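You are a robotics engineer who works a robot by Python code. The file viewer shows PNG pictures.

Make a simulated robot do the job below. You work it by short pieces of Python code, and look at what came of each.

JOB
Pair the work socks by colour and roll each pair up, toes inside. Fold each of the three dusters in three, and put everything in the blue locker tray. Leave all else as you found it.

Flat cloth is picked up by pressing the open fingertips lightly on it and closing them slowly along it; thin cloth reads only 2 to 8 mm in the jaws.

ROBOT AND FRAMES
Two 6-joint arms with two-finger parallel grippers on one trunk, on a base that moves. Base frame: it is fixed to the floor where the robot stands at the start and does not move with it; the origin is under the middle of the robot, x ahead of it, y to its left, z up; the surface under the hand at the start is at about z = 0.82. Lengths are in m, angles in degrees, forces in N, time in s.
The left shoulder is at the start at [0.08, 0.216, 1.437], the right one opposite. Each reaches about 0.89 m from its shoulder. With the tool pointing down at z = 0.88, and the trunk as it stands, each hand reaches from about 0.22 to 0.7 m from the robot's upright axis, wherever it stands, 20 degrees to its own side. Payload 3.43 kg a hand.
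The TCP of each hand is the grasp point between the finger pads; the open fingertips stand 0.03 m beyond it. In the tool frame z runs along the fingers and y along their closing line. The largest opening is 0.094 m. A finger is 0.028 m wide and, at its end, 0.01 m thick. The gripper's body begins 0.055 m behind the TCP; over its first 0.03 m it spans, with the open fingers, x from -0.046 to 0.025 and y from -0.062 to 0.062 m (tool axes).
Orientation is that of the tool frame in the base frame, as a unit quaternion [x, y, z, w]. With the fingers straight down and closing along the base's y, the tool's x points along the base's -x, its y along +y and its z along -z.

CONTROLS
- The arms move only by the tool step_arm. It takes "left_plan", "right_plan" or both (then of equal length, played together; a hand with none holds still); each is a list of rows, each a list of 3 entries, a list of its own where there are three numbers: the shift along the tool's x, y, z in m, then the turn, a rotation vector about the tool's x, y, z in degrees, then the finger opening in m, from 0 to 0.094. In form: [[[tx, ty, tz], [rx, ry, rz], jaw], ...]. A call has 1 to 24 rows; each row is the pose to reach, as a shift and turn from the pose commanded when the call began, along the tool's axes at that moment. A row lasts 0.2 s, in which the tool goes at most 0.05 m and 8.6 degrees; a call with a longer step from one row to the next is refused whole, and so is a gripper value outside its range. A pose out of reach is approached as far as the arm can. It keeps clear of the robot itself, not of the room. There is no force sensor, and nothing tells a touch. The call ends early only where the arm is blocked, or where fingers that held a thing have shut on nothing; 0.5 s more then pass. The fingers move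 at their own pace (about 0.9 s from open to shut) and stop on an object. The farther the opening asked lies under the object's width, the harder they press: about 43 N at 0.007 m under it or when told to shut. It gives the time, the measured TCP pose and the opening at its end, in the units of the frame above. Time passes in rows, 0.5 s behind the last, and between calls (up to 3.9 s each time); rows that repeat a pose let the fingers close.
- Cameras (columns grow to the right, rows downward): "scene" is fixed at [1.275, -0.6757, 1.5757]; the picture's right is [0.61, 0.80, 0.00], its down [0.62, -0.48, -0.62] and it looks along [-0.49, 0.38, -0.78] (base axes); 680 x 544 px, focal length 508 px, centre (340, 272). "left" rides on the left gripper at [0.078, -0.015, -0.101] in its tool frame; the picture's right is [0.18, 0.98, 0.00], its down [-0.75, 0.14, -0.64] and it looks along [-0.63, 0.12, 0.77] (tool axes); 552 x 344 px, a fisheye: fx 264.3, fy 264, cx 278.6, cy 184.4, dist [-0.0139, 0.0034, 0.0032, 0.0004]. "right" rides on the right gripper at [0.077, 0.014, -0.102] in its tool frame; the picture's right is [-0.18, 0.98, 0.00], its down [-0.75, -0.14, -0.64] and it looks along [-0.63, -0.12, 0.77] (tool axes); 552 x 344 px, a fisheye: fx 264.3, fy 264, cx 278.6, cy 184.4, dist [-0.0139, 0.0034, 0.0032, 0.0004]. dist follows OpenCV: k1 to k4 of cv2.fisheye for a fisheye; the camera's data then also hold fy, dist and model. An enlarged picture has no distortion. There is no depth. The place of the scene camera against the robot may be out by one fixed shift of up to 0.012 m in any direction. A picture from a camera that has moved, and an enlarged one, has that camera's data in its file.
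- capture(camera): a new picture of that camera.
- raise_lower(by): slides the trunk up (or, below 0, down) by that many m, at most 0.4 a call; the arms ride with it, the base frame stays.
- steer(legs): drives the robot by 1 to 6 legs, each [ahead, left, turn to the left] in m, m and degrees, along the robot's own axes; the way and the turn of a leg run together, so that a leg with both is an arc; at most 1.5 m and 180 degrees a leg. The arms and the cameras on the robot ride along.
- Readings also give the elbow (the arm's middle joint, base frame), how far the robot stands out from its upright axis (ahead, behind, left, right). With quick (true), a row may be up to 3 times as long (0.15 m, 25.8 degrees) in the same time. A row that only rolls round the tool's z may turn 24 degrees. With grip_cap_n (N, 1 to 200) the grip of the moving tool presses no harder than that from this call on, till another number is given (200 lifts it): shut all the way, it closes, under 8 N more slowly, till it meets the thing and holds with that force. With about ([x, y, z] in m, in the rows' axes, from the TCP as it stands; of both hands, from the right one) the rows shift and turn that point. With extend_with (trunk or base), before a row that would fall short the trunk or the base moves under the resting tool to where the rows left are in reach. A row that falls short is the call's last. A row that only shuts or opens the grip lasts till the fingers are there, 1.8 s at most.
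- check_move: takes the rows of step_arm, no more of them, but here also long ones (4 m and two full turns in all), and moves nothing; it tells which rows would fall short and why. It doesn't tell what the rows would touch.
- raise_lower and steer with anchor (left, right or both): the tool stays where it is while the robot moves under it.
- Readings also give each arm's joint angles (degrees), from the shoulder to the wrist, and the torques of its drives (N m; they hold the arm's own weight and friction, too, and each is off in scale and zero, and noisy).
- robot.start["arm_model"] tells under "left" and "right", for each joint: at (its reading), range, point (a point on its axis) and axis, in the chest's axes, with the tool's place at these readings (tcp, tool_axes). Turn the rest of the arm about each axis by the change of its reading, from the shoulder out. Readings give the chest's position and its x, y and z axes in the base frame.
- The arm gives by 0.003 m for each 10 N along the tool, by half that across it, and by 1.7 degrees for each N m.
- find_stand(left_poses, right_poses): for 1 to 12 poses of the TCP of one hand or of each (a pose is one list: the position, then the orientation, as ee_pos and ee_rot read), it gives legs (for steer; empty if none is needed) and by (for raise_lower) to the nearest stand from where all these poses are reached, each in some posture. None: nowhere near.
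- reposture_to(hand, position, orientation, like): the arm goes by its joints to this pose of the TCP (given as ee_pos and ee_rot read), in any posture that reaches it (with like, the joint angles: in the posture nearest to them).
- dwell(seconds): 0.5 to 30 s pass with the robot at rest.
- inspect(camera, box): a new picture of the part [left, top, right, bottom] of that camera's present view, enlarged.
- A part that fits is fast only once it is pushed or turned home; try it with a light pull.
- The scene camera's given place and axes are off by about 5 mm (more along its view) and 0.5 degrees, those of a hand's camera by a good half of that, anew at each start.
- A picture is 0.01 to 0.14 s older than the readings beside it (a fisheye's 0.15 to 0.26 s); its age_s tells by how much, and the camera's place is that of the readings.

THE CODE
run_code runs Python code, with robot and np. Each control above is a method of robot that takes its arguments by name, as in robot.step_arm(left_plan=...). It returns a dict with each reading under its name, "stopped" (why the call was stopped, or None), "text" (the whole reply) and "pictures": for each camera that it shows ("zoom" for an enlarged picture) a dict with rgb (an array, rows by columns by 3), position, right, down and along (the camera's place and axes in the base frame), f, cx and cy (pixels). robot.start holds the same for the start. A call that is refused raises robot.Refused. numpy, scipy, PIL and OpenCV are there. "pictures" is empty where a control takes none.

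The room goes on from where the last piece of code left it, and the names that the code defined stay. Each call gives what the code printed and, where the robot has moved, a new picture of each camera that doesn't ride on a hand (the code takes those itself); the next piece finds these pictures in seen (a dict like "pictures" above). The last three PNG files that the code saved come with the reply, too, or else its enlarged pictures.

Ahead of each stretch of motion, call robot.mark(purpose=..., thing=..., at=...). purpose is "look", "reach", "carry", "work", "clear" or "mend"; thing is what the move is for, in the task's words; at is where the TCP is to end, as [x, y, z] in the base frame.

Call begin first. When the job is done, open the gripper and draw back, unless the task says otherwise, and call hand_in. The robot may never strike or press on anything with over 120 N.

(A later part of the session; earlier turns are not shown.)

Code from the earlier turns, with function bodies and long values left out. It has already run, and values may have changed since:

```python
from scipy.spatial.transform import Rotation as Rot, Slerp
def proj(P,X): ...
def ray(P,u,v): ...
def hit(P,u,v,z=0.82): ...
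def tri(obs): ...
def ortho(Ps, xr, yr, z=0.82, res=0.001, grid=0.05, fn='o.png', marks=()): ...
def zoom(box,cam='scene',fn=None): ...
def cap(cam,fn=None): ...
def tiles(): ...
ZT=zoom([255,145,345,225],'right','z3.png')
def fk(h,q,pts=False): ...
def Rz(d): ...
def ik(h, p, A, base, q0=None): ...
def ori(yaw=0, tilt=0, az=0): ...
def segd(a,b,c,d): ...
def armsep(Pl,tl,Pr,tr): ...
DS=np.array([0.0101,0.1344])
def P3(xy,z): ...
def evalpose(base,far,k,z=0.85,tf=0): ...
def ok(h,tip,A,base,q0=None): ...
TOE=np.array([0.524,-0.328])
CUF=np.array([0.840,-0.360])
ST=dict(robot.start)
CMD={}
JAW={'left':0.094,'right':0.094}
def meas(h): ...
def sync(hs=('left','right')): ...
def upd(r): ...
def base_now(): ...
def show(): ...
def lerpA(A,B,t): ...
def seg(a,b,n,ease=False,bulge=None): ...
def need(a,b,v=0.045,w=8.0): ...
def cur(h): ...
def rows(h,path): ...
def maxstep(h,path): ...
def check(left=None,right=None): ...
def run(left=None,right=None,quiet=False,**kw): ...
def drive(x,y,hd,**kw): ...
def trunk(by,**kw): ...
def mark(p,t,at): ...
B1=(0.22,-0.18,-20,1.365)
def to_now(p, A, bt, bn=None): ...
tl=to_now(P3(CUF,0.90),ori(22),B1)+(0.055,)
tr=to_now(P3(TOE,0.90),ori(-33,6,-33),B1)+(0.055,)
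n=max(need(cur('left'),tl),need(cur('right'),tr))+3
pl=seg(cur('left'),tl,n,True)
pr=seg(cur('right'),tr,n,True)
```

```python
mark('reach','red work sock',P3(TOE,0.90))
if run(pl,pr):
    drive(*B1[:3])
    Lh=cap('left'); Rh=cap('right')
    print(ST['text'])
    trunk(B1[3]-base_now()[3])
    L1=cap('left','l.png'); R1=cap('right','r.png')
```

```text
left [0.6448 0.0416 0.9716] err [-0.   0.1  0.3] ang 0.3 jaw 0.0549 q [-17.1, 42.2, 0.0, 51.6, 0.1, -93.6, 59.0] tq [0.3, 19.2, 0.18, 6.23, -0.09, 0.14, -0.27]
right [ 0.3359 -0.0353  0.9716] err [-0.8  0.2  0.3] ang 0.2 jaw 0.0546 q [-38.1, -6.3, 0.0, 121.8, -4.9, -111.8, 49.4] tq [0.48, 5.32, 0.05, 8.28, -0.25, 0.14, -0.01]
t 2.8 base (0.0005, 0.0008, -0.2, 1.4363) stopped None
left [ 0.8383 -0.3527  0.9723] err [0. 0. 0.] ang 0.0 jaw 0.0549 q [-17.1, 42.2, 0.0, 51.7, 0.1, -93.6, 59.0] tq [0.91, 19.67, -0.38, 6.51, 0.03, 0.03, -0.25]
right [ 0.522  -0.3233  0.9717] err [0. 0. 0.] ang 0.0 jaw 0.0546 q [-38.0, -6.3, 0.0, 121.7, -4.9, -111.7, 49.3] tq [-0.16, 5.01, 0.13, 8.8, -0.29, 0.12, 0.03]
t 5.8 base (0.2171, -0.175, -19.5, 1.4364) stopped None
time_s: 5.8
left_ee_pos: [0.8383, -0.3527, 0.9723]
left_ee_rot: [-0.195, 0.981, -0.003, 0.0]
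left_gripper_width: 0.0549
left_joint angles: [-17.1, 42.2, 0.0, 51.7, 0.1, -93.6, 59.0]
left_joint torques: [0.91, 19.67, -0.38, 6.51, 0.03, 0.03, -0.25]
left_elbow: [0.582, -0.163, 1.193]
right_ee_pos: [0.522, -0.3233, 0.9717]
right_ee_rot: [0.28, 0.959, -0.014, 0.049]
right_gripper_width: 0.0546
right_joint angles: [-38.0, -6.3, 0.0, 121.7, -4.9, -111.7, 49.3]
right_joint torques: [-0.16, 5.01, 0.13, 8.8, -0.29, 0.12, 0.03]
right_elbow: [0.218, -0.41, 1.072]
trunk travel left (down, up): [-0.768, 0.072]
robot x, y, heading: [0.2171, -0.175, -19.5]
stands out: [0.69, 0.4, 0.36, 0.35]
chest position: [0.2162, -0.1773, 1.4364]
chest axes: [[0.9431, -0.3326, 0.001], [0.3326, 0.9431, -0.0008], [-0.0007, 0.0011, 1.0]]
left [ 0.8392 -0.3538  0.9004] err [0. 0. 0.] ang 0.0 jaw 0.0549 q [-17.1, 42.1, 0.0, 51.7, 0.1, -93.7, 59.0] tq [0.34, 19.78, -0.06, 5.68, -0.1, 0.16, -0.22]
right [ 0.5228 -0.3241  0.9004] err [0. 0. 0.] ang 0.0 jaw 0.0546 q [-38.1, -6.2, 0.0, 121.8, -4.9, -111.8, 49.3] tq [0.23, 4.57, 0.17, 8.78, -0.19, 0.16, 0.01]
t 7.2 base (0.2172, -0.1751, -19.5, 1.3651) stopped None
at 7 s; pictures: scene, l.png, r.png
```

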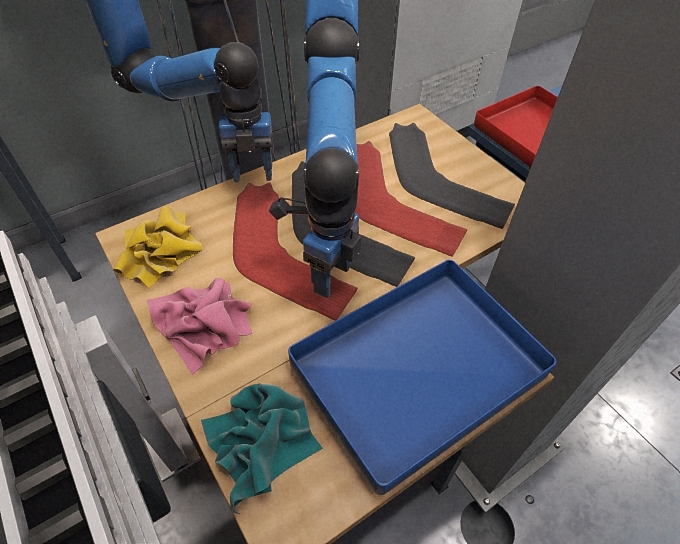

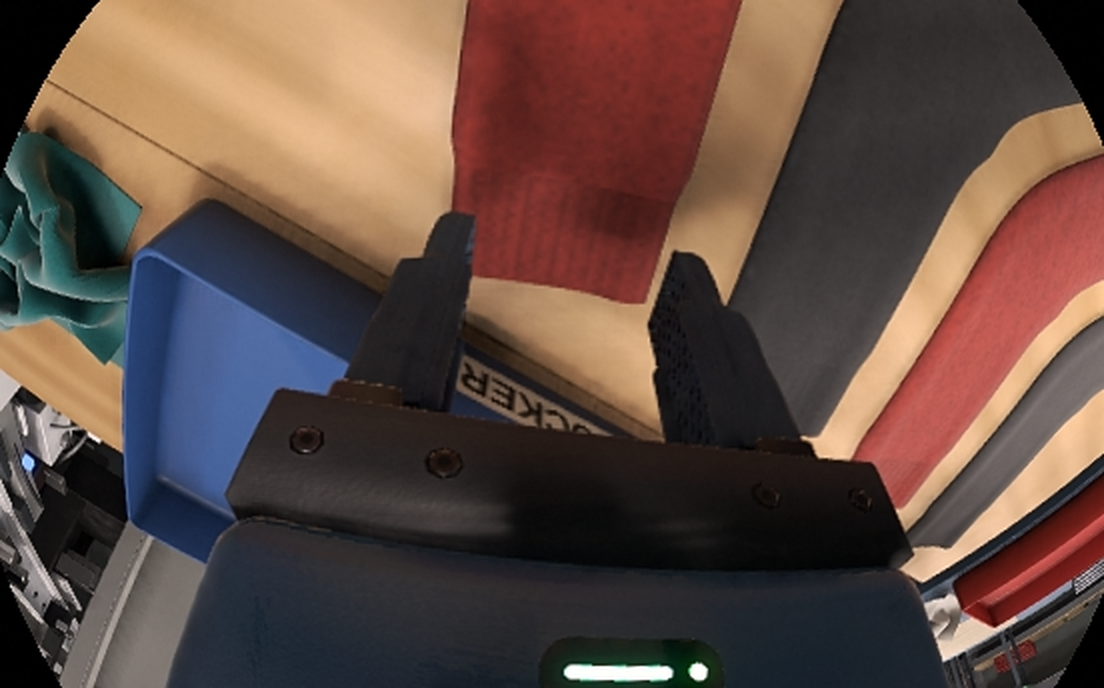

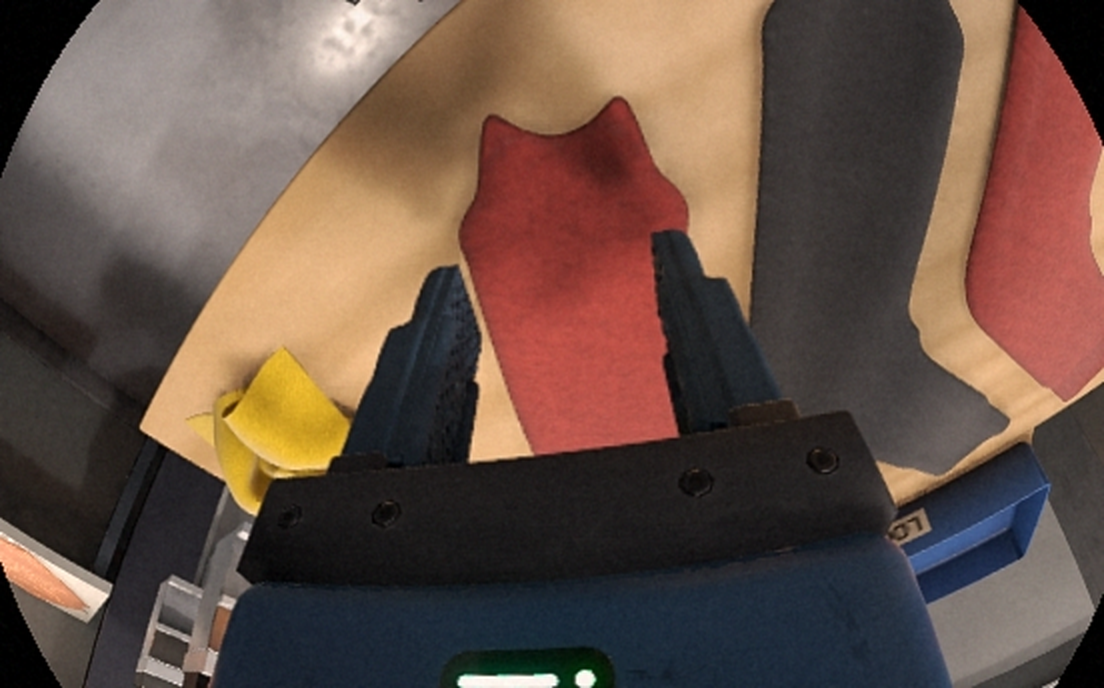

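```python
def h2(u,v): return ((u+0.5)/2-0.5,(v+0.5)/2-0.5)
print(tri([(R1,*h2(490,115)),(ZT,209,115)]),tri([(R1,*h2(619,97)),(ZT,447,203)]))
for z in (0.82,0.824):
    print(z,[hit(R1,*h2(*p),z).round(4) for p in ((490,115),(619,97))],[hit(L1,*h2(*p),z).round(4) for p in ((474,277),(644,303))])
a=ortho([R1],(0.44,0.62),(-0.44,-0.14),z=0.823,fn='o1.png',res=0.0005,marks=[TOE])
a=ortho([L1],(0.74,0.92),(-0.48,-0.18),z=0.823,fn='o2.png',res=0.0005,marks=[CUF])
# plane height by photo-consistency of the two heights of each hand camera
def zfit(Pa,Pb,xr,yr,zs):
    out=[]
    for z in zs:
        a=ortho(Pa,xr,yr,z=z,fn=None,res=0.0005).astype(float); b=ortho(Pb,xr,yr,z=z,fn=None,res=0.0005).astype(float)
        fa=(a[...,1]/(a[...,0]+1)).ravel(); fb=(b[...,1]/(b[...,0]+1)).ravel()
        out.append(np.corrcoef(fa,fb)[0,1])
    return zs[int(np.argmax(out))],max(out)
zs=np.arange(0.80,0.845,0.001)
print(zfit(Rh,R1,(0.465,0.52),(-0.37,-0.27),zs),zfit(Lh,L1,(0.79,0.83),(-0.43,-0.27),zs))
```

```text
(array([ 0.48469583, -0.31728958,  0.81734754]), [np.float64(0.0009551761430794887), np.float64(0.0009551761430794653)]) (array([ 0.50902907, -0.28058188,  0.81923136]), [np.float64(0.0015567966962005586), np.float64(0.0015567966962004368)])
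0.82 [array([ 0.4847, -0.3174,  0.82  ]), array([ 0.5094, -0.282 ,  0.82  ])] [array([ 0.8786, -0.3695,  0.82  ]), array([ 0.8512, -0.3051,  0.82  ])]
0.824 [array([ 0.4841, -0.3162,  0.824 ]), array([ 0.5082, -0.2816,  0.824 ])] [array([ 0.8762, -0.3701,  0.824 ]), array([ 0.8495, -0.3071,  0.824 ])]
(np.float64(0.8300000000000001), np.float64(0.8261626228250953)) (np.float64(0.8), np.float64(0.9558399716194497))
at 7 s; pictures: o1.png, o2.png
```

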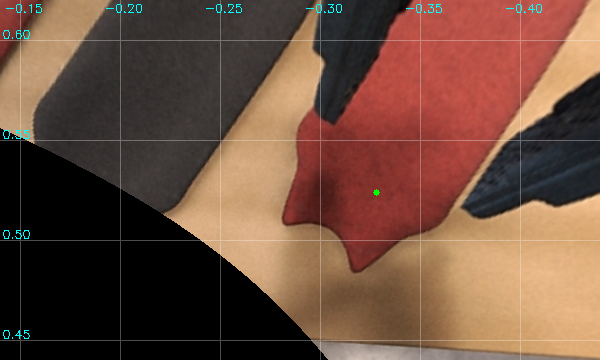

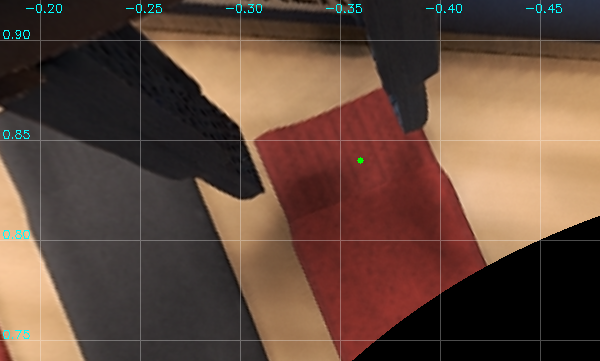

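```python
TOE=np.array([0.528,-0.324]); CUF=np.array([0.841,-0.356])
mark('reach','red work sock',P3(TOE,0.848))
pl=seg(cur('left'),(P3(CUF,0.858),ori(22),0.055),3)+seg((P3(CUF,0.858),ori(22),0.055),(P3(CUF,0.848),ori(22),0.055),2)
pr=seg(cur('right'),(P3(TOE,0.858),ori(-33),0.055),3)+seg((P3(TOE,0.858),ori(-33),0.055),(P3(TOE,0.848),ori(-33),0.055),2)
run(pl,pr)
L2=cap('left','l.png'); R2=cap('right','r.png')
Z=zoom([215,150,375,330],fn='z.png')
```

```text
left [ 0.8411 -0.3563  0.8523] err [ 0.1 -0.3  4.3] ang 0.2 jaw 0.0552 q [-17.2, 45.8, 0.0, 35.8, 0.0, -81.6, 58.5] tq [-0.22, 16.54, -0.67, 3.04, 0.07, 0.63, -0.19]
right [ 0.5283 -0.3238  0.852 ] err [0.3 0.2 4. ] ang 0.3 jaw 0.0546 q [-34.9, -5.1, 0.0, 111.8, -0.1, -106.6, 48.7] tq [-0.6, 2.38, 0.0, 4.83, 0.13, -0.13, 0.01]
t 8.8 base (0.2172, -0.1752, -19.5, 1.3653) stopped None
at 9 s; pictures: scene, l.png, r.png, z.png
```

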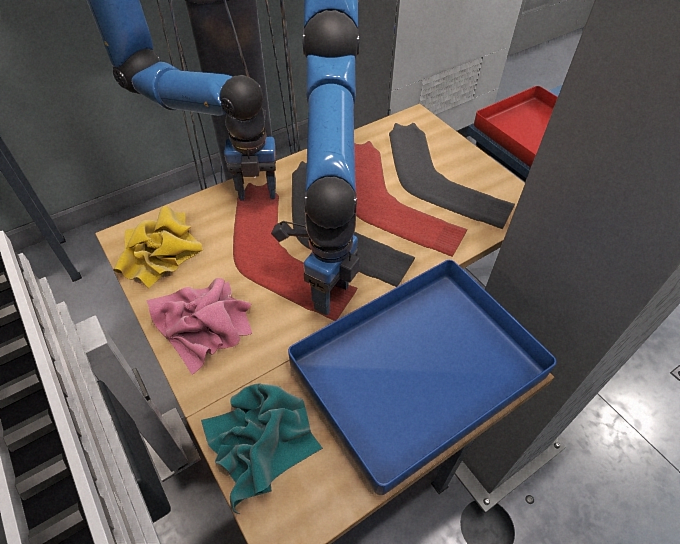

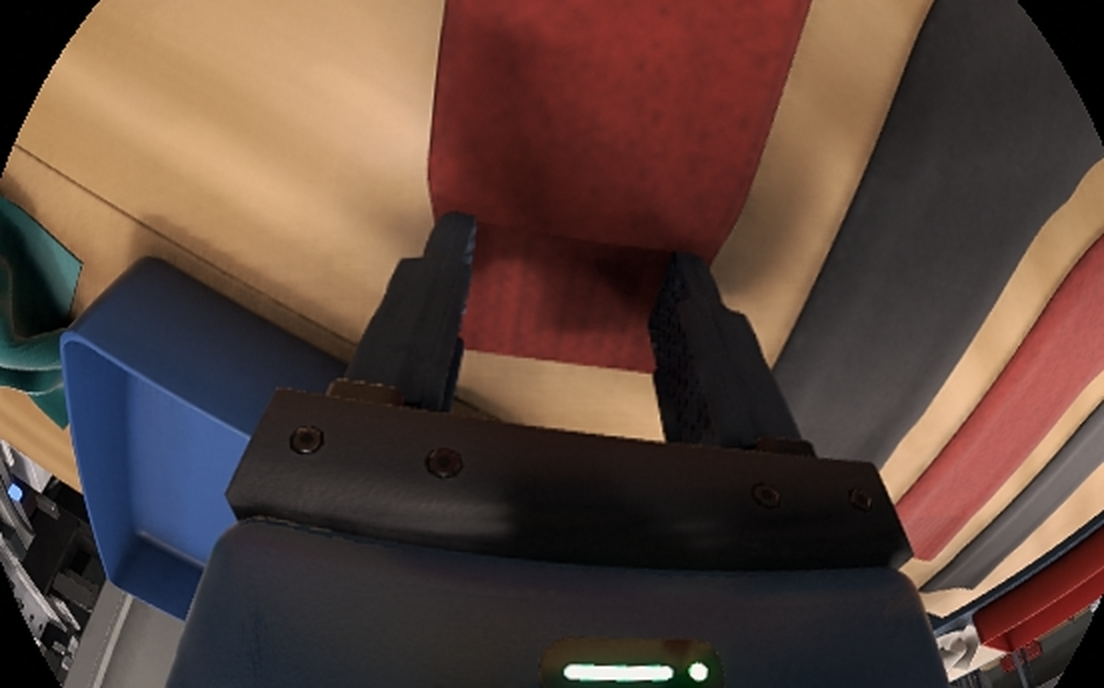

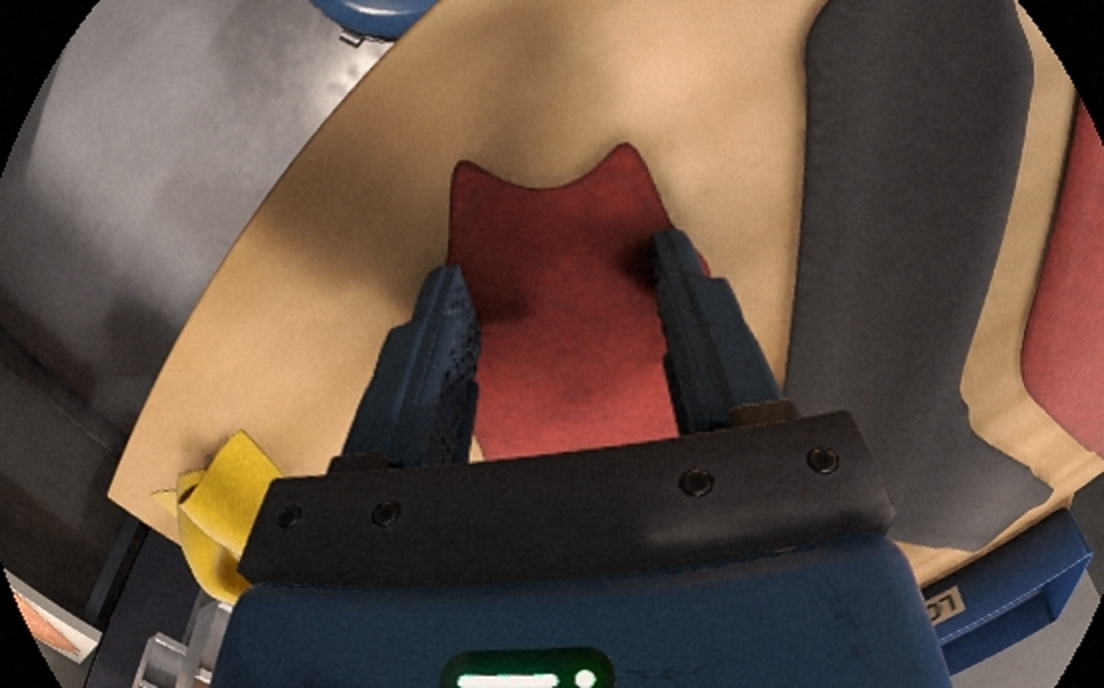

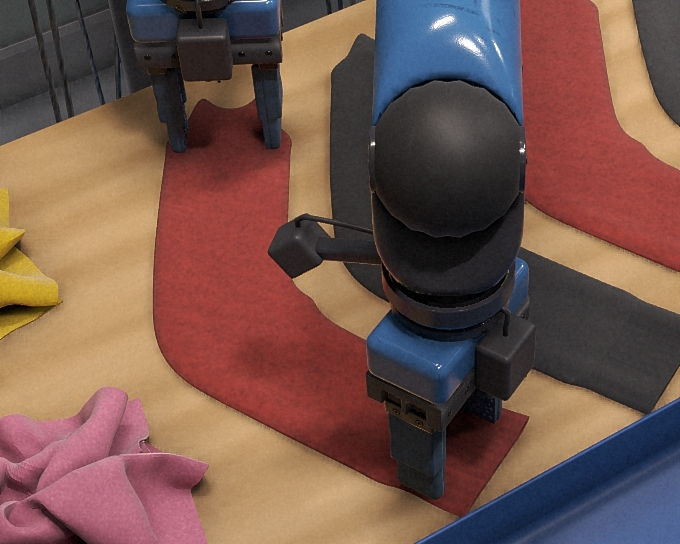

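```python
mark('reach','red work sock',P3(TOE,0.85))
def closing(h,z=None,n=8):
    p,A,j=cur(h)
    if z is not None: p[2]=z
    js=list(np.linspace(j,0.013,n)[1:])+[0,0,0]
    return [(p.copy(),A,x) for x in js]
run(closing('left',0.8503),closing('right',0.8503))
L2=cap('left','l.png'); R2=cap('right','r.png')
Z=zoom([215,150,375,330],fn='z.png')
```

```text
left [ 0.841  -0.3564  0.8526] err [ 0.  -0.4  2.3] ang 0.2 jaw 0.005 q [-17.2, 45.6, 0.0, 36.4, -0.1, -82.0, 58.6] tq [0.87, 17.44, -0.28, 4.77, -0.11, 0.1, -0.14]
right [ 0.5281 -0.3241  0.8523] err [ 0.1 -0.1  2. ] ang 0.5 jaw 0.004 q [-34.7, -5.3, 0.0, 112.1, 0.1, -106.5, 48.6] tq [0.46, 3.8, 0.34, 6.39, -0.25, -0.23, -0.02]
t 17.3 base (0.2172, -0.1751, -19.5, 1.3651) stopped None
at 18 s; pictures: scene, l.png, r.png, z.png
```

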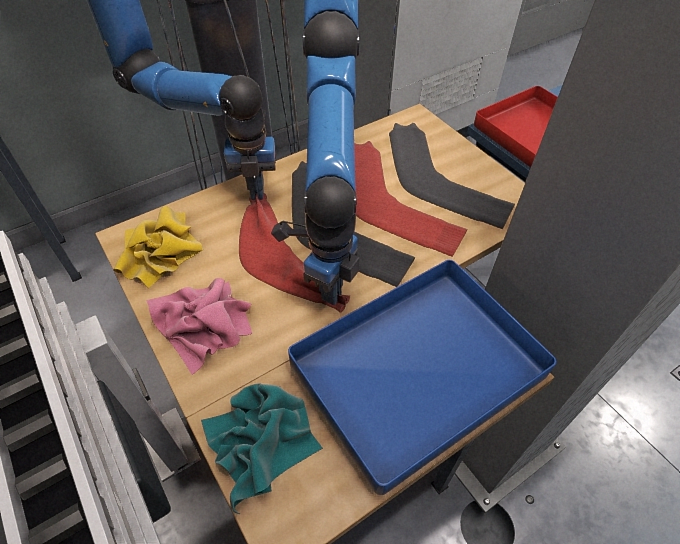

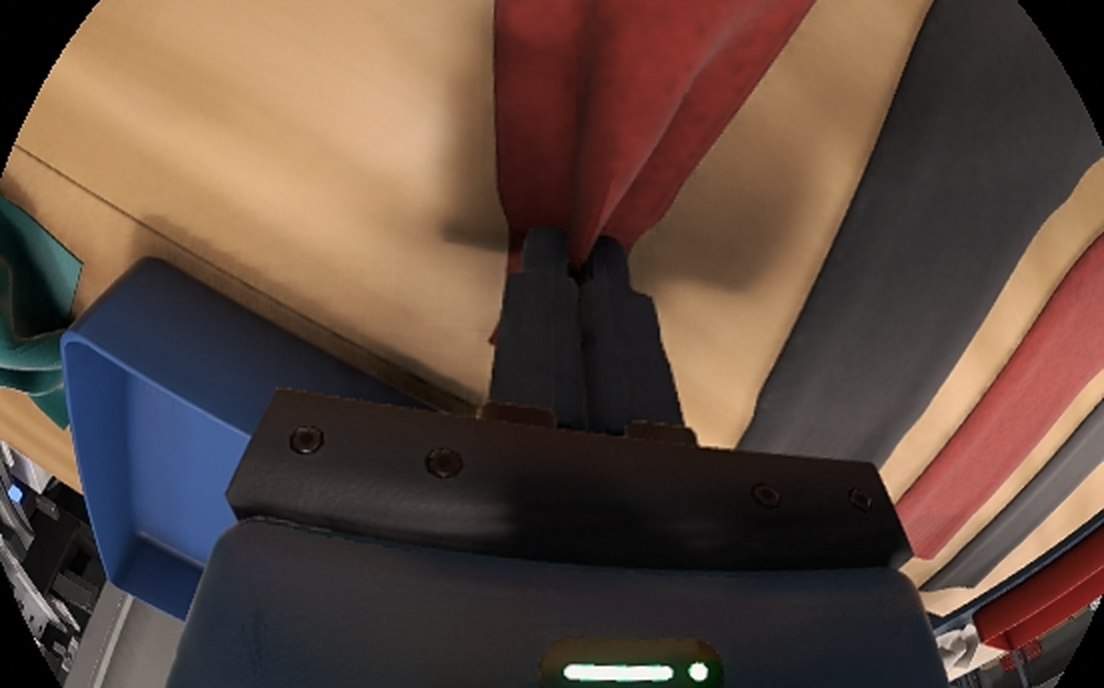

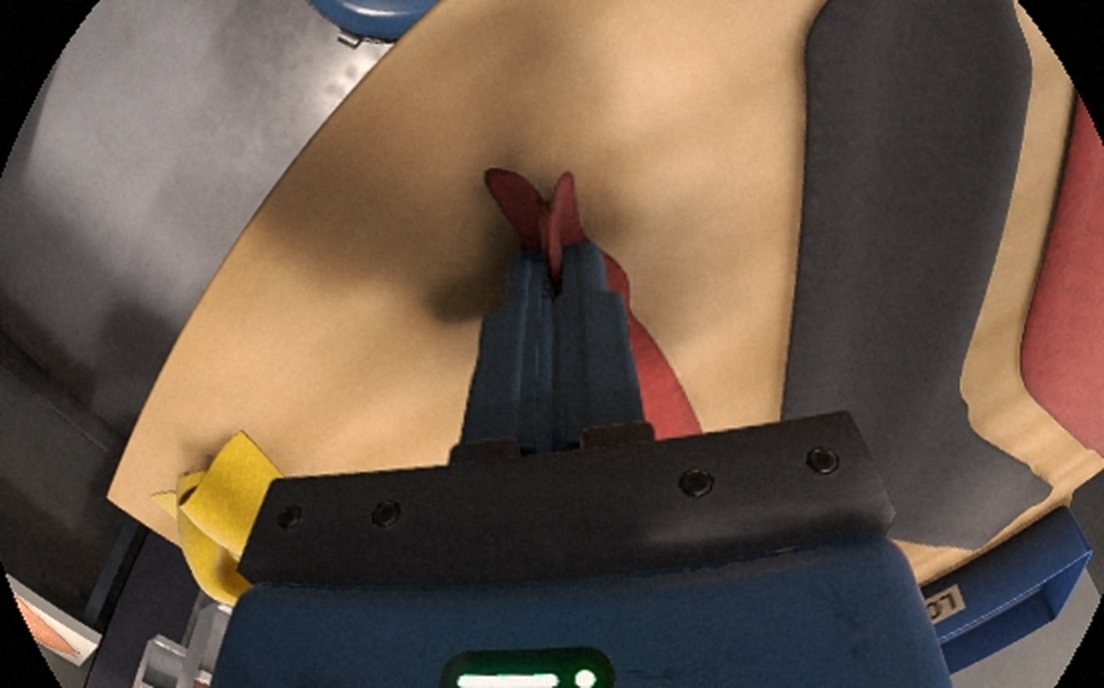

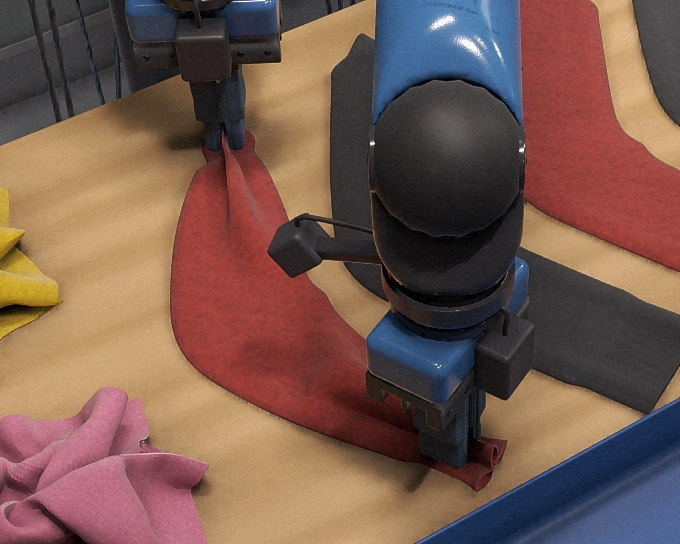

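```python
mark('carry','red work sock',P3(TOE+2*DS,0.857))
sh=np.array([0.002,0.03,0.042])
l=cur('left'); r_=cur('right')
pl=seg(l,(l[0]+sh,ori(15),0),4,True); pr=seg(r_,(r_[0]+sh,ori(-25,4,-25),0),4,True)
run(pl,pr); trunk(0.07)
L2=cap('left','l.png'); R2=cap('right','r.png')
Z=zoom([215,110,415,330],fn='z.png')
```

```text
left [ 0.843  -0.3259  0.8918] err [ 0.   0.1 -0.5] ang 0.2 jaw 0.0047 q [-14.6, 39.4, 0.0, 55.2, 0.0, -94.7, 49.2] tq [0.15, 19.71, 0.17, 5.74, -0.09, 0.21, -0.18]
right [ 0.5306 -0.2944  0.8918] err [ 0.6 -0.4 -0.5] ang 0.4 jaw 0.0037 q [-41.3, -3.5, 0.0, 117.5, -2.8, -111.3, 46.0] tq [0.61, 5.94, 0.11, 8.58, -0.12, -0.06, -0.09]
t 19.2 base (0.2172, -0.1751, -19.5, 1.365) stopped None
left [ 0.8429 -0.3258  0.9619] err [0. 0. 0.] ang 0.0 jaw 0.0047 q [-14.6, 39.4, 0.0, 55.3, 0.0, -94.8, 49.3] tq [0.88, 19.01, 0.24, 5.95, -0.07, 0.08, -0.19]
right [ 0.53   -0.294   0.9611] err [0. 0. 0.] ang 0.0 jaw 0.0037 q [-41.4, -3.5, 0.0, 117.5, -2.8, -111.3, 46.1] tq [0.11, 6.01, 0.21, 9.09, -0.21, -0.07, -0.09]
t 20.7 base (0.2172, -0.1751, -19.5, 1.4345) stopped None
at 21 s; pictures: scene, l.png, r.png, z.png
```

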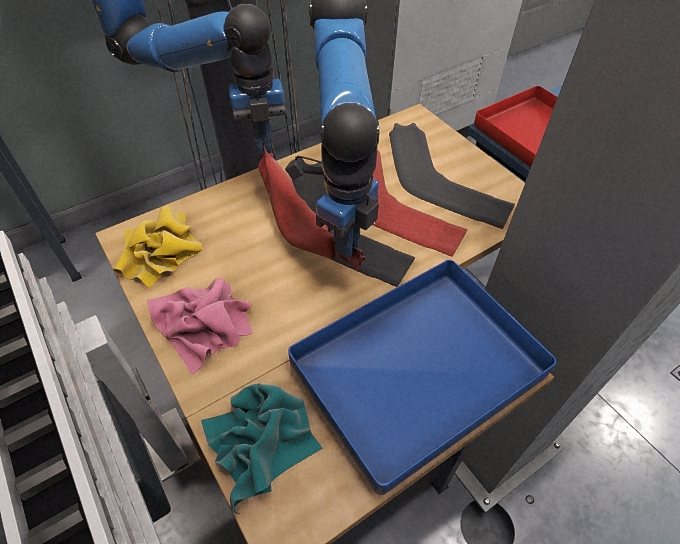

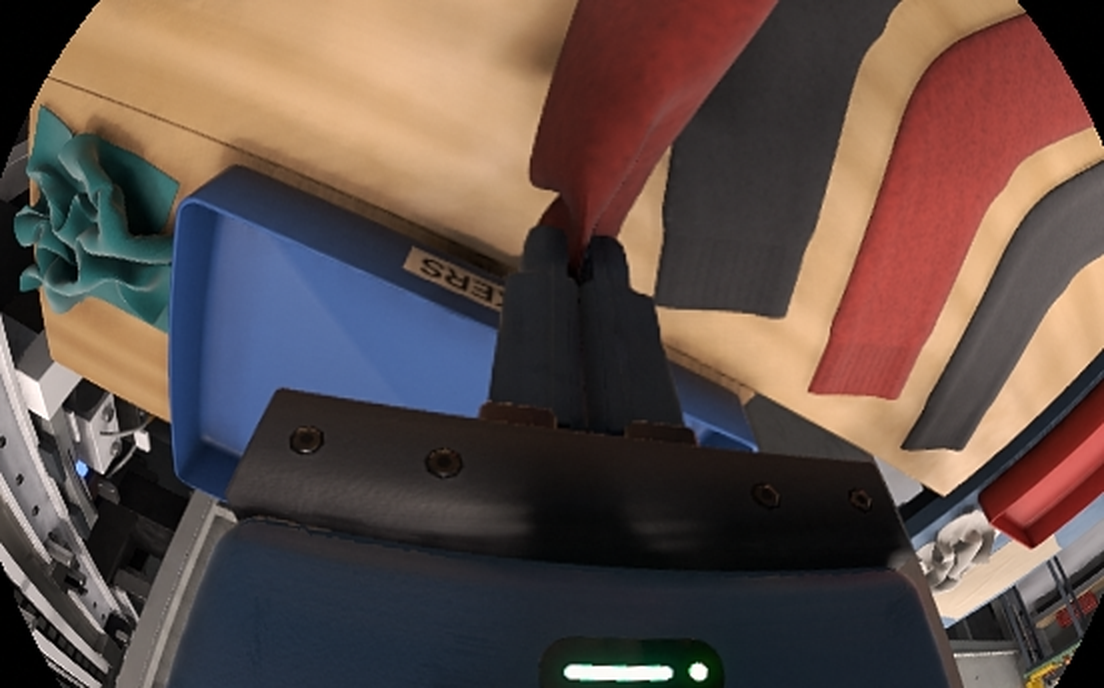

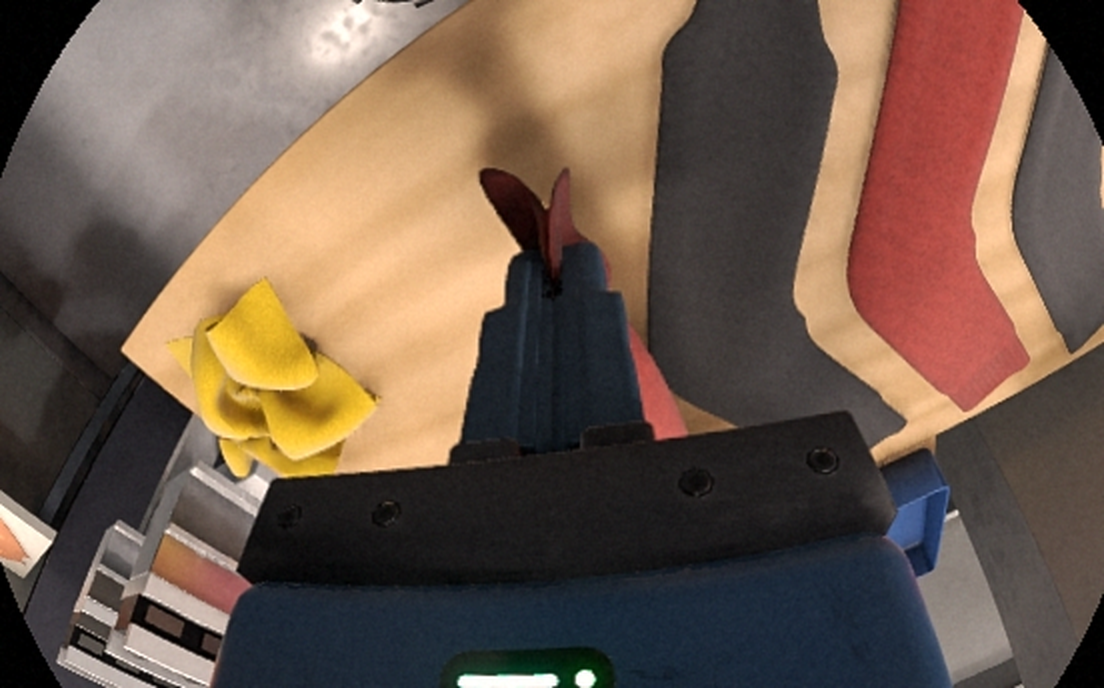

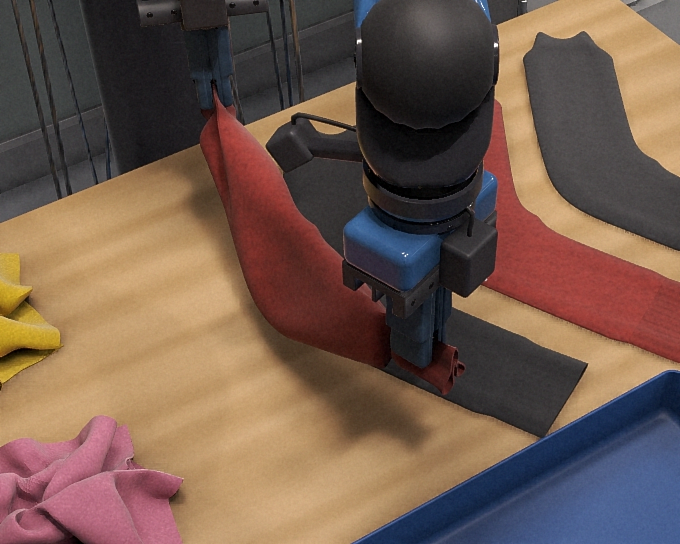

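```python
for z in (0.82,0.83,0.84,0.85,0.86): print(z,hit(Z,275,333,z).round(3))
for by in (-0.02,0.0,0.02):
  base=(0.228,by,-19.5,1.435)
  for z,dy in ((0.96,-0.09),(0.857,0)):
    pf=P3(CUF+2*DS+[0,dy],z); pn=P3(TOE+2*DS+[0,dy],z)
    qf,ef,Pf=ik('left',pf,ori(22),base); qn,en,Pn=ik('right',pn,ori(-33,4 if dy else 0,-33),base)
    print(by,z,qf.round(),qn.round(),round(ef,4),round(en,4),round(armsep(Pf,pf,Pn,pn),3))
```

```text
0.82 [ 0.683 -0.352  0.82 ]
0.83 [ 0.691 -0.357  0.83 ]
0.84 [ 0.698 -0.361  0.84 ]
0.85 [ 0.706 -0.365  0.85 ]
0.86 [ 0.714 -0.369  0.86 ]
-0.02 0.96 [-15.  42.  50.  -0. -92.  56.] [ -40.   -3.  116.   -3. -111.   52.] 0.0 0.0 0.153
-0.02 0.857 [ -7.  35.  43.  -0. -79.  49.] [-51.   2.  92.   0. -94.  65.] 0.0 0.0 0.144
0.0 0.96 [-17.  45.  44.   0. -89.  58.] [ -36.   -4.  117.   -3. -111.   49.] 0.0 0.0 0.164
0.0 0.857 [ -9.  38.  38.  -0. -76.  51.] [-48.   1.  94.   0. -95.  62.] 0.0 0.0 0.158
0.02 0.96 [-18.  50.  36.   0. -85.  60.] [ -33.   -5.  118.   -3. -111.   45.] 0.0 0.0 0.176
0.02 0.857 [-11.  42.  31.  -0. -73.  52.] [-46.  -1.  95.   0. -95.  59.] 0.0 0.0 0.175
at 21 s; pictures: none, as the robot has not moved
```

```python
mark('carry','red work sock',P3(TOE+2*DS,0.857))
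trunk(0.025); drive(0.230,-0.033,-19.5)
L2=cap('left','l.png'); R2=cap('right','r.png')
Z=zoom([270,80,490,290],fn='z.png')
```

```text
left [ 0.8431 -0.3256  0.9868] err [0. 0. 0.] ang 0.0 jaw 0.0047 q [-14.6, 39.4, 0.0, 55.3, 0.0, -94.8, 49.2] tq [-0.06, 19.26, -0.57, 6.05, -0.07, 0.04, -0.19]
right [ 0.5303 -0.2945  0.9864] err [0. 0. 0.] ang 0.0 jaw 0.0037 q [-41.4, -3.5, 0.0, 117.5, -2.8, -111.3, 46.0] tq [0.02, 5.94, 0.03, 9.22, -0.21, -0.09, -0.09]
t 22.1 base (0.2172, -0.1751, -19.5, 1.4598) stopped None
left [ 0.855  -0.1826  0.9875] err [0. 0. 0.] ang 0.0 jaw 0.0047 q [-14.6, 39.4, 0.0, 55.3, 0.0, -94.9, 49.3] tq [0.7, 19.0, -0.47, 6.22, 0.01, 0.06, -0.2]
right [ 0.542  -0.1517  0.9869] err [0. 0. 0.] ang 0.0 jaw 0.0037 q [-41.6, -3.5, 0.0, 117.5, -3.2, -111.4, 46.2] tq [-0.42, 6.06, 0.28, 8.56, -0.25, -0.07, 0.0]
t 24.3 base (0.2287, -0.0385, -19.3, 1.4599) stopped None
at 25 s; pictures: scene, l.png, r.png, z.png
```

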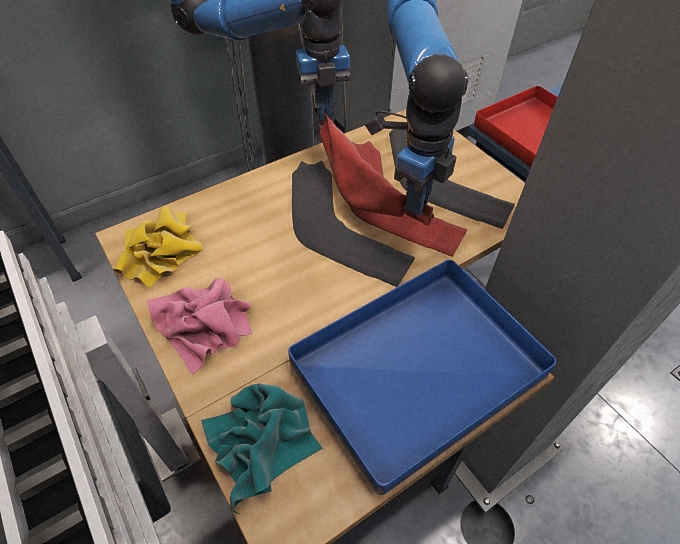

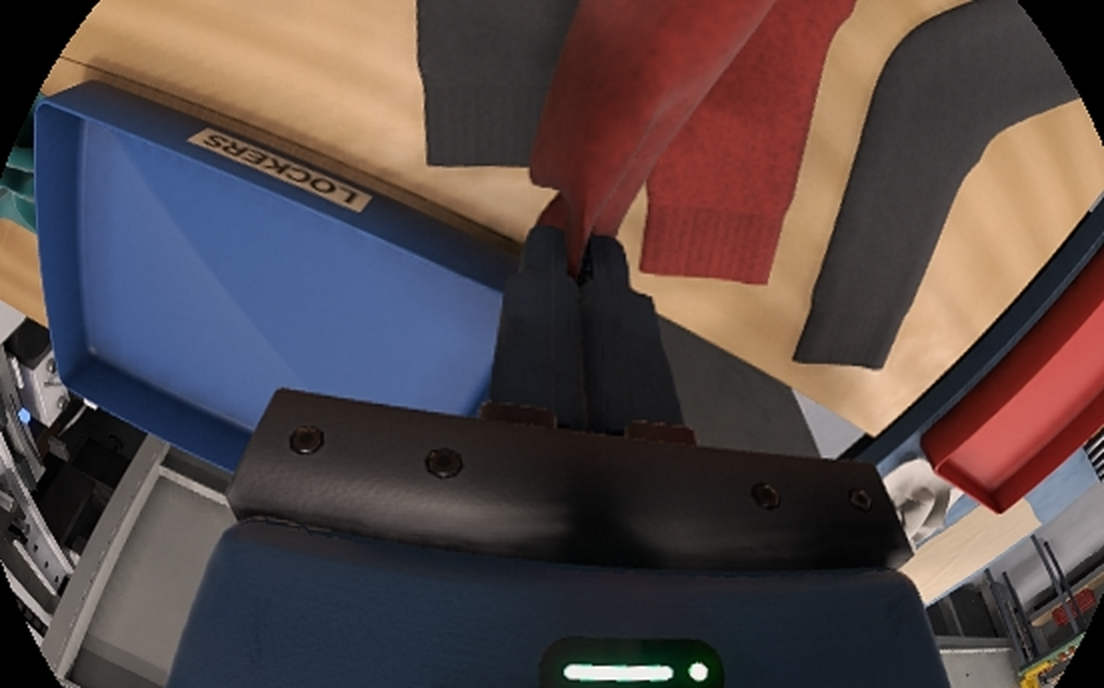

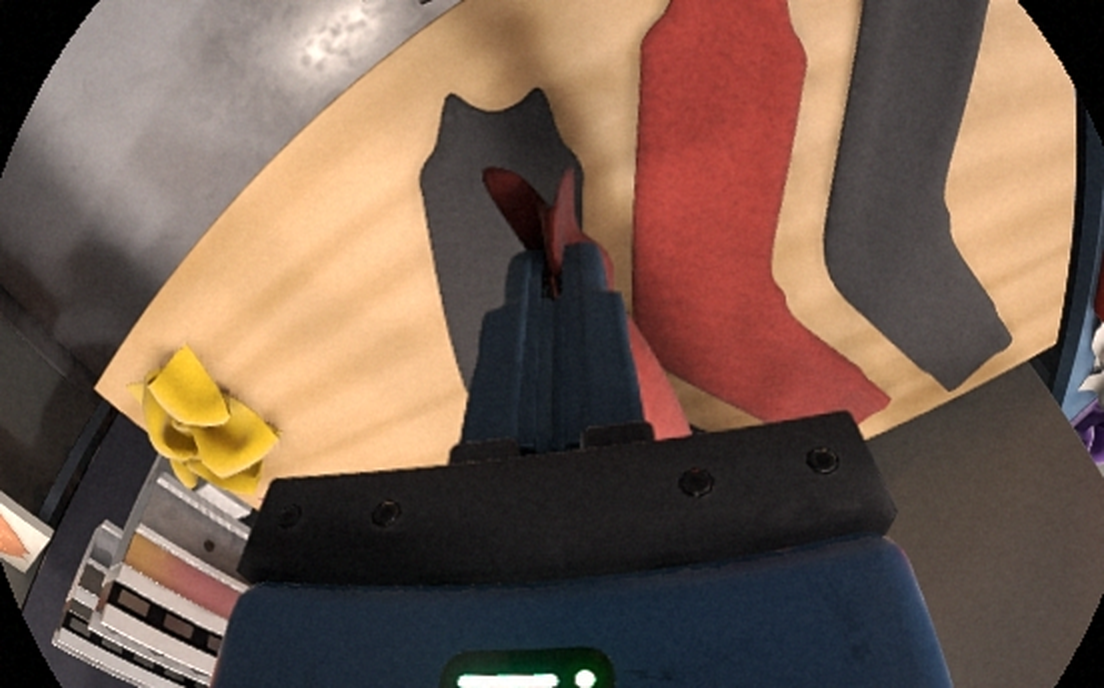

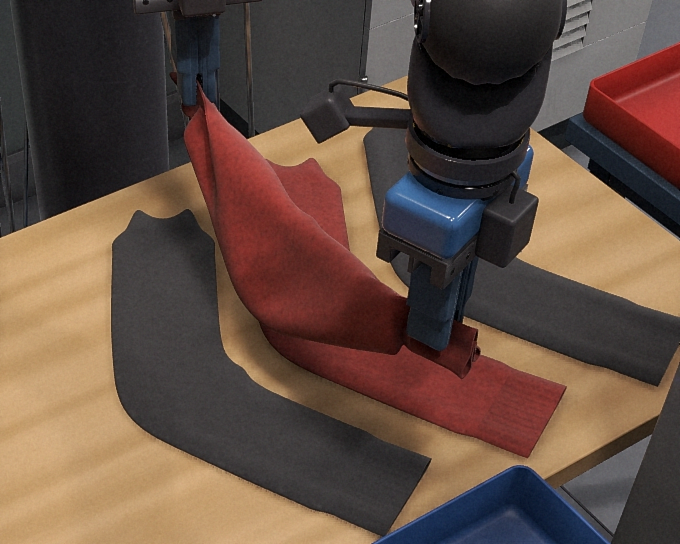

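```python
def laypath(h,xy,yaw,zf=0.856):
    s=cur(h); a=(P3(xy+[-0.004,-0.075],0.955),lerpA(s[1],ori(yaw),0.3),0)
    pa=seg(s,a,3)
    for t in np.linspace(0,1,8)[1:]:
        th=t*np.pi/2
        dy=-0.075*(1-(0.5*np.sin(th)+0.5*t)); z=zf+(0.955-zf)*(0.4*np.cos(th)+0.6*(1-t))
        pa.append((P3(xy+[-0.004*(1-t),dy],z),lerpA(a[1],ori(yaw),t),0))
    return pa
pl=laypath('left',CUF+2*DS,22); pr=laypath('right',TOE+2*DS,-33)
check(pl,pr)
run(pl,pr)
L2=cap('left','l.png'); R2=cap('right','r.png')
Z=zoom([290,100,490,290],fn='z.png')
```

```text
left 10 max step [0.019 0.683]
right 10 max step [0.019 0.877]
every row is in reach
left [ 0.8604 -0.0888  0.857 ] err [-0.8 -1.6  1. ] ang 0.3 jaw 0.0047 q [-5.8, 35.5, 0.0, 38.2, -0.2, -73.6, 47.3] tq [0.79, 16.95, 0.67, 4.62, 0.03, -0.05, -0.29]
right [ 0.5475 -0.0572  0.8567] err [-0.7 -2.   0.7] ang 0.2 jaw 0.0037 q [-53.1, 4.0, 0.0, 85.6, 0.1, -89.7, 66.7] tq [0.04, 6.83, 0.39, 9.0, -0.2, 0.02, -0.03]
t 27.5 base (0.2286, -0.0388, -19.3, 1.4599) stopped None
at 27 s; pictures: scene, l.png, r.png, z.png
```

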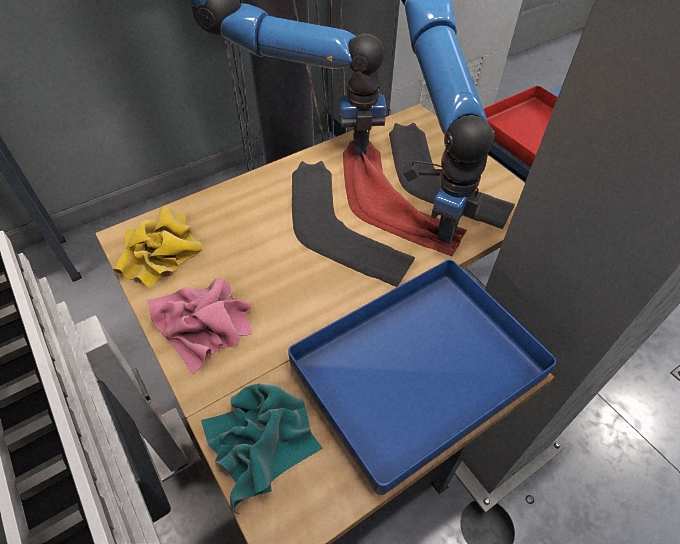

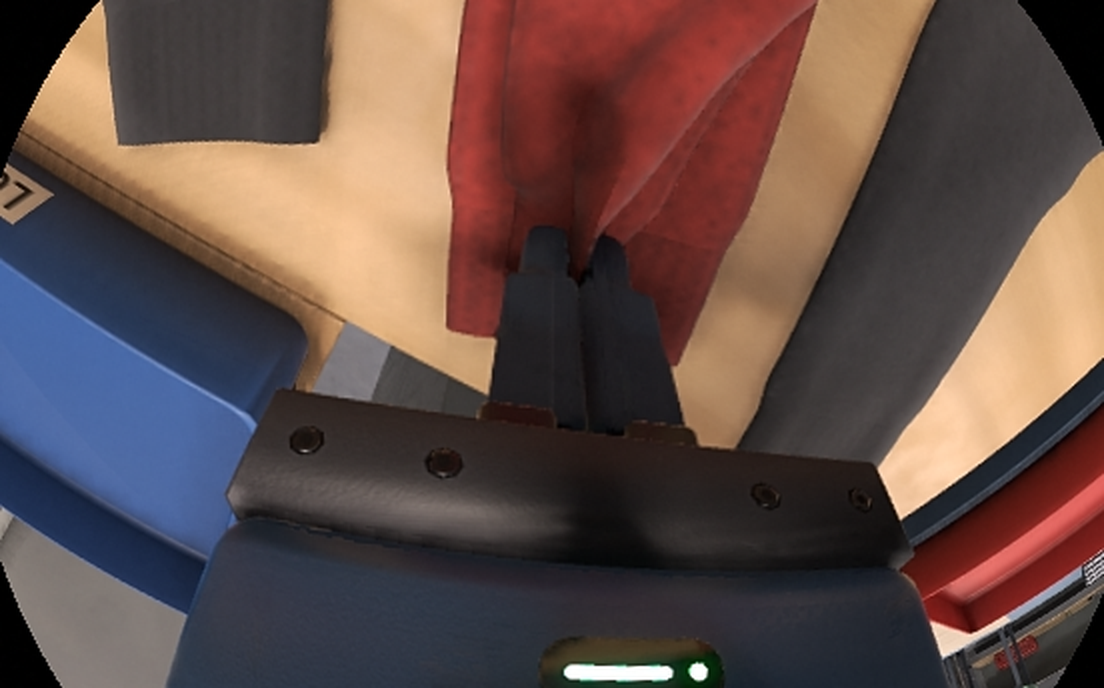

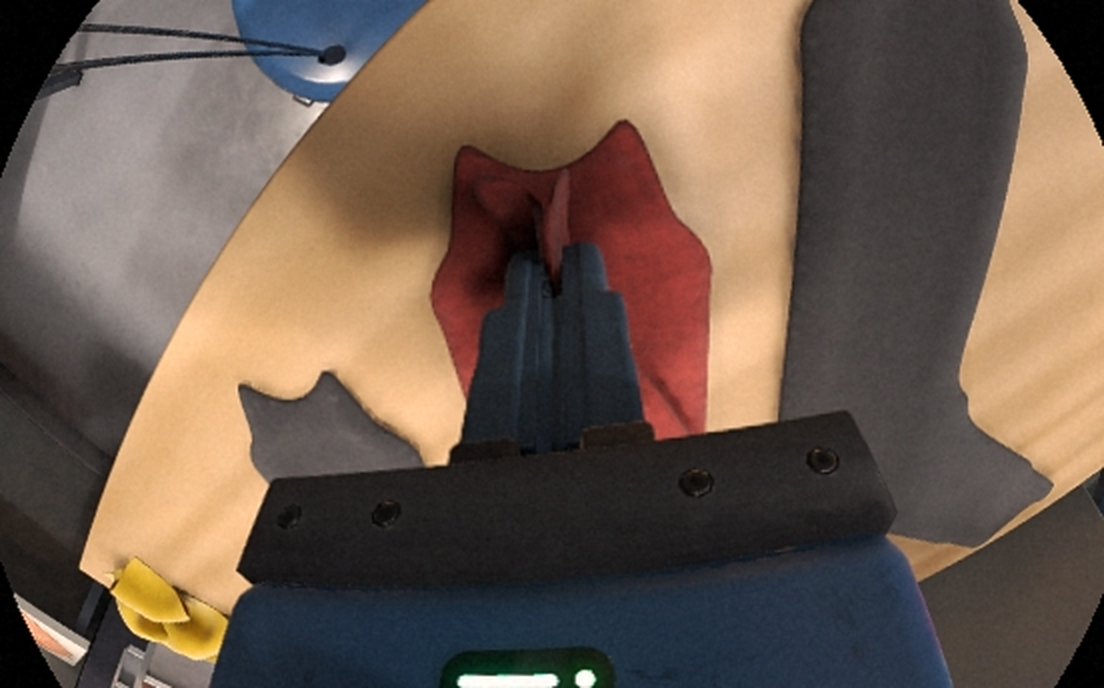

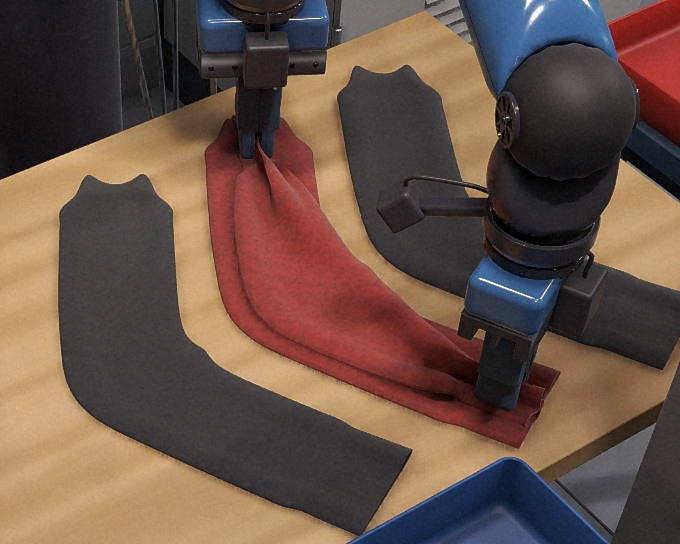

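```python
mark('clear','red work sock',P3(TOE+2*DS,0.89))
def spread(h,z,j=0.055):
    p,A,_=cur(h); p[2]=z
    return [(p.copy(),A,0.0)]+[(p.copy(),A,x) for x in np.linspace(0.016,j,4)]+[(p+[0,0,0.012],A,j),(p+[0,0,0.04],A,j)]
pl=spread('left',0.8535); pr=spread('right',0.8535)
pl+=seg(pl[-1],(P3(CUF+DS,0.995),ori(22),0.055),6,True); pr+=seg(pr[-1],(P3(TOE+DS,0.995),ori(-33,6,-33),0.055),6,True)
run(pl,pr)
mark('reach','black work sock',P3(TOE+DS,0.85))
trunk(-0.095)
L2=cap('left','l.png'); R2=cap('right','r.png')
Z=zoom([290,100,490,290],fn='z.png')
```

```text
left [ 0.8503 -0.2232  0.9949] err [-0.8 -1.6 -0.1] ang 0.4 jaw 0.0555 q [-18.1, 43.7, 0.0, 48.7, -0.3, -92.2, 59.5] tq [1.54, 19.46, -0.71, 6.29, -0.02, 0.22, -0.26]
right [ 0.5374 -0.1911  0.9947] err [-0.7 -1.5 -0.3] ang 0.2 jaw 0.0552 q [-36.5, -6.2, 0.0, 121.6, -4.9, -111.7, 47.9] tq [0.92, 5.19, 0.17, 8.47, -0.26, -0.01, -0.05]
t 36.3 base (0.2286, -0.0388, -19.3, 1.4598) stopped None
left [ 0.8507 -0.2233  0.9008] err [0. 0. 0.] ang 0.0 jaw 0.0555 q [-18.0, 43.9, 0.0, 48.4, -0.3, -92.3, 59.4] tq [0.7, 20.67, -0.8, 5.76, -0.11, 0.24, -0.17]
right [ 0.5379 -0.1915  0.9008] err [0. 0. 0.] ang 0.0 jaw 0.0552 q [-36.4, -6.1, 0.0, 121.7, -4.9, -111.8, 47.9] tq [0.07, 4.79, 0.26, 8.66, -0.21, 0.17, 0.06]
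t 38.1 base (0.2287, -0.0388, -19.3, 1.3651) stopped None
at 38 s; pictures: scene, l.png, r.png, z.png
```

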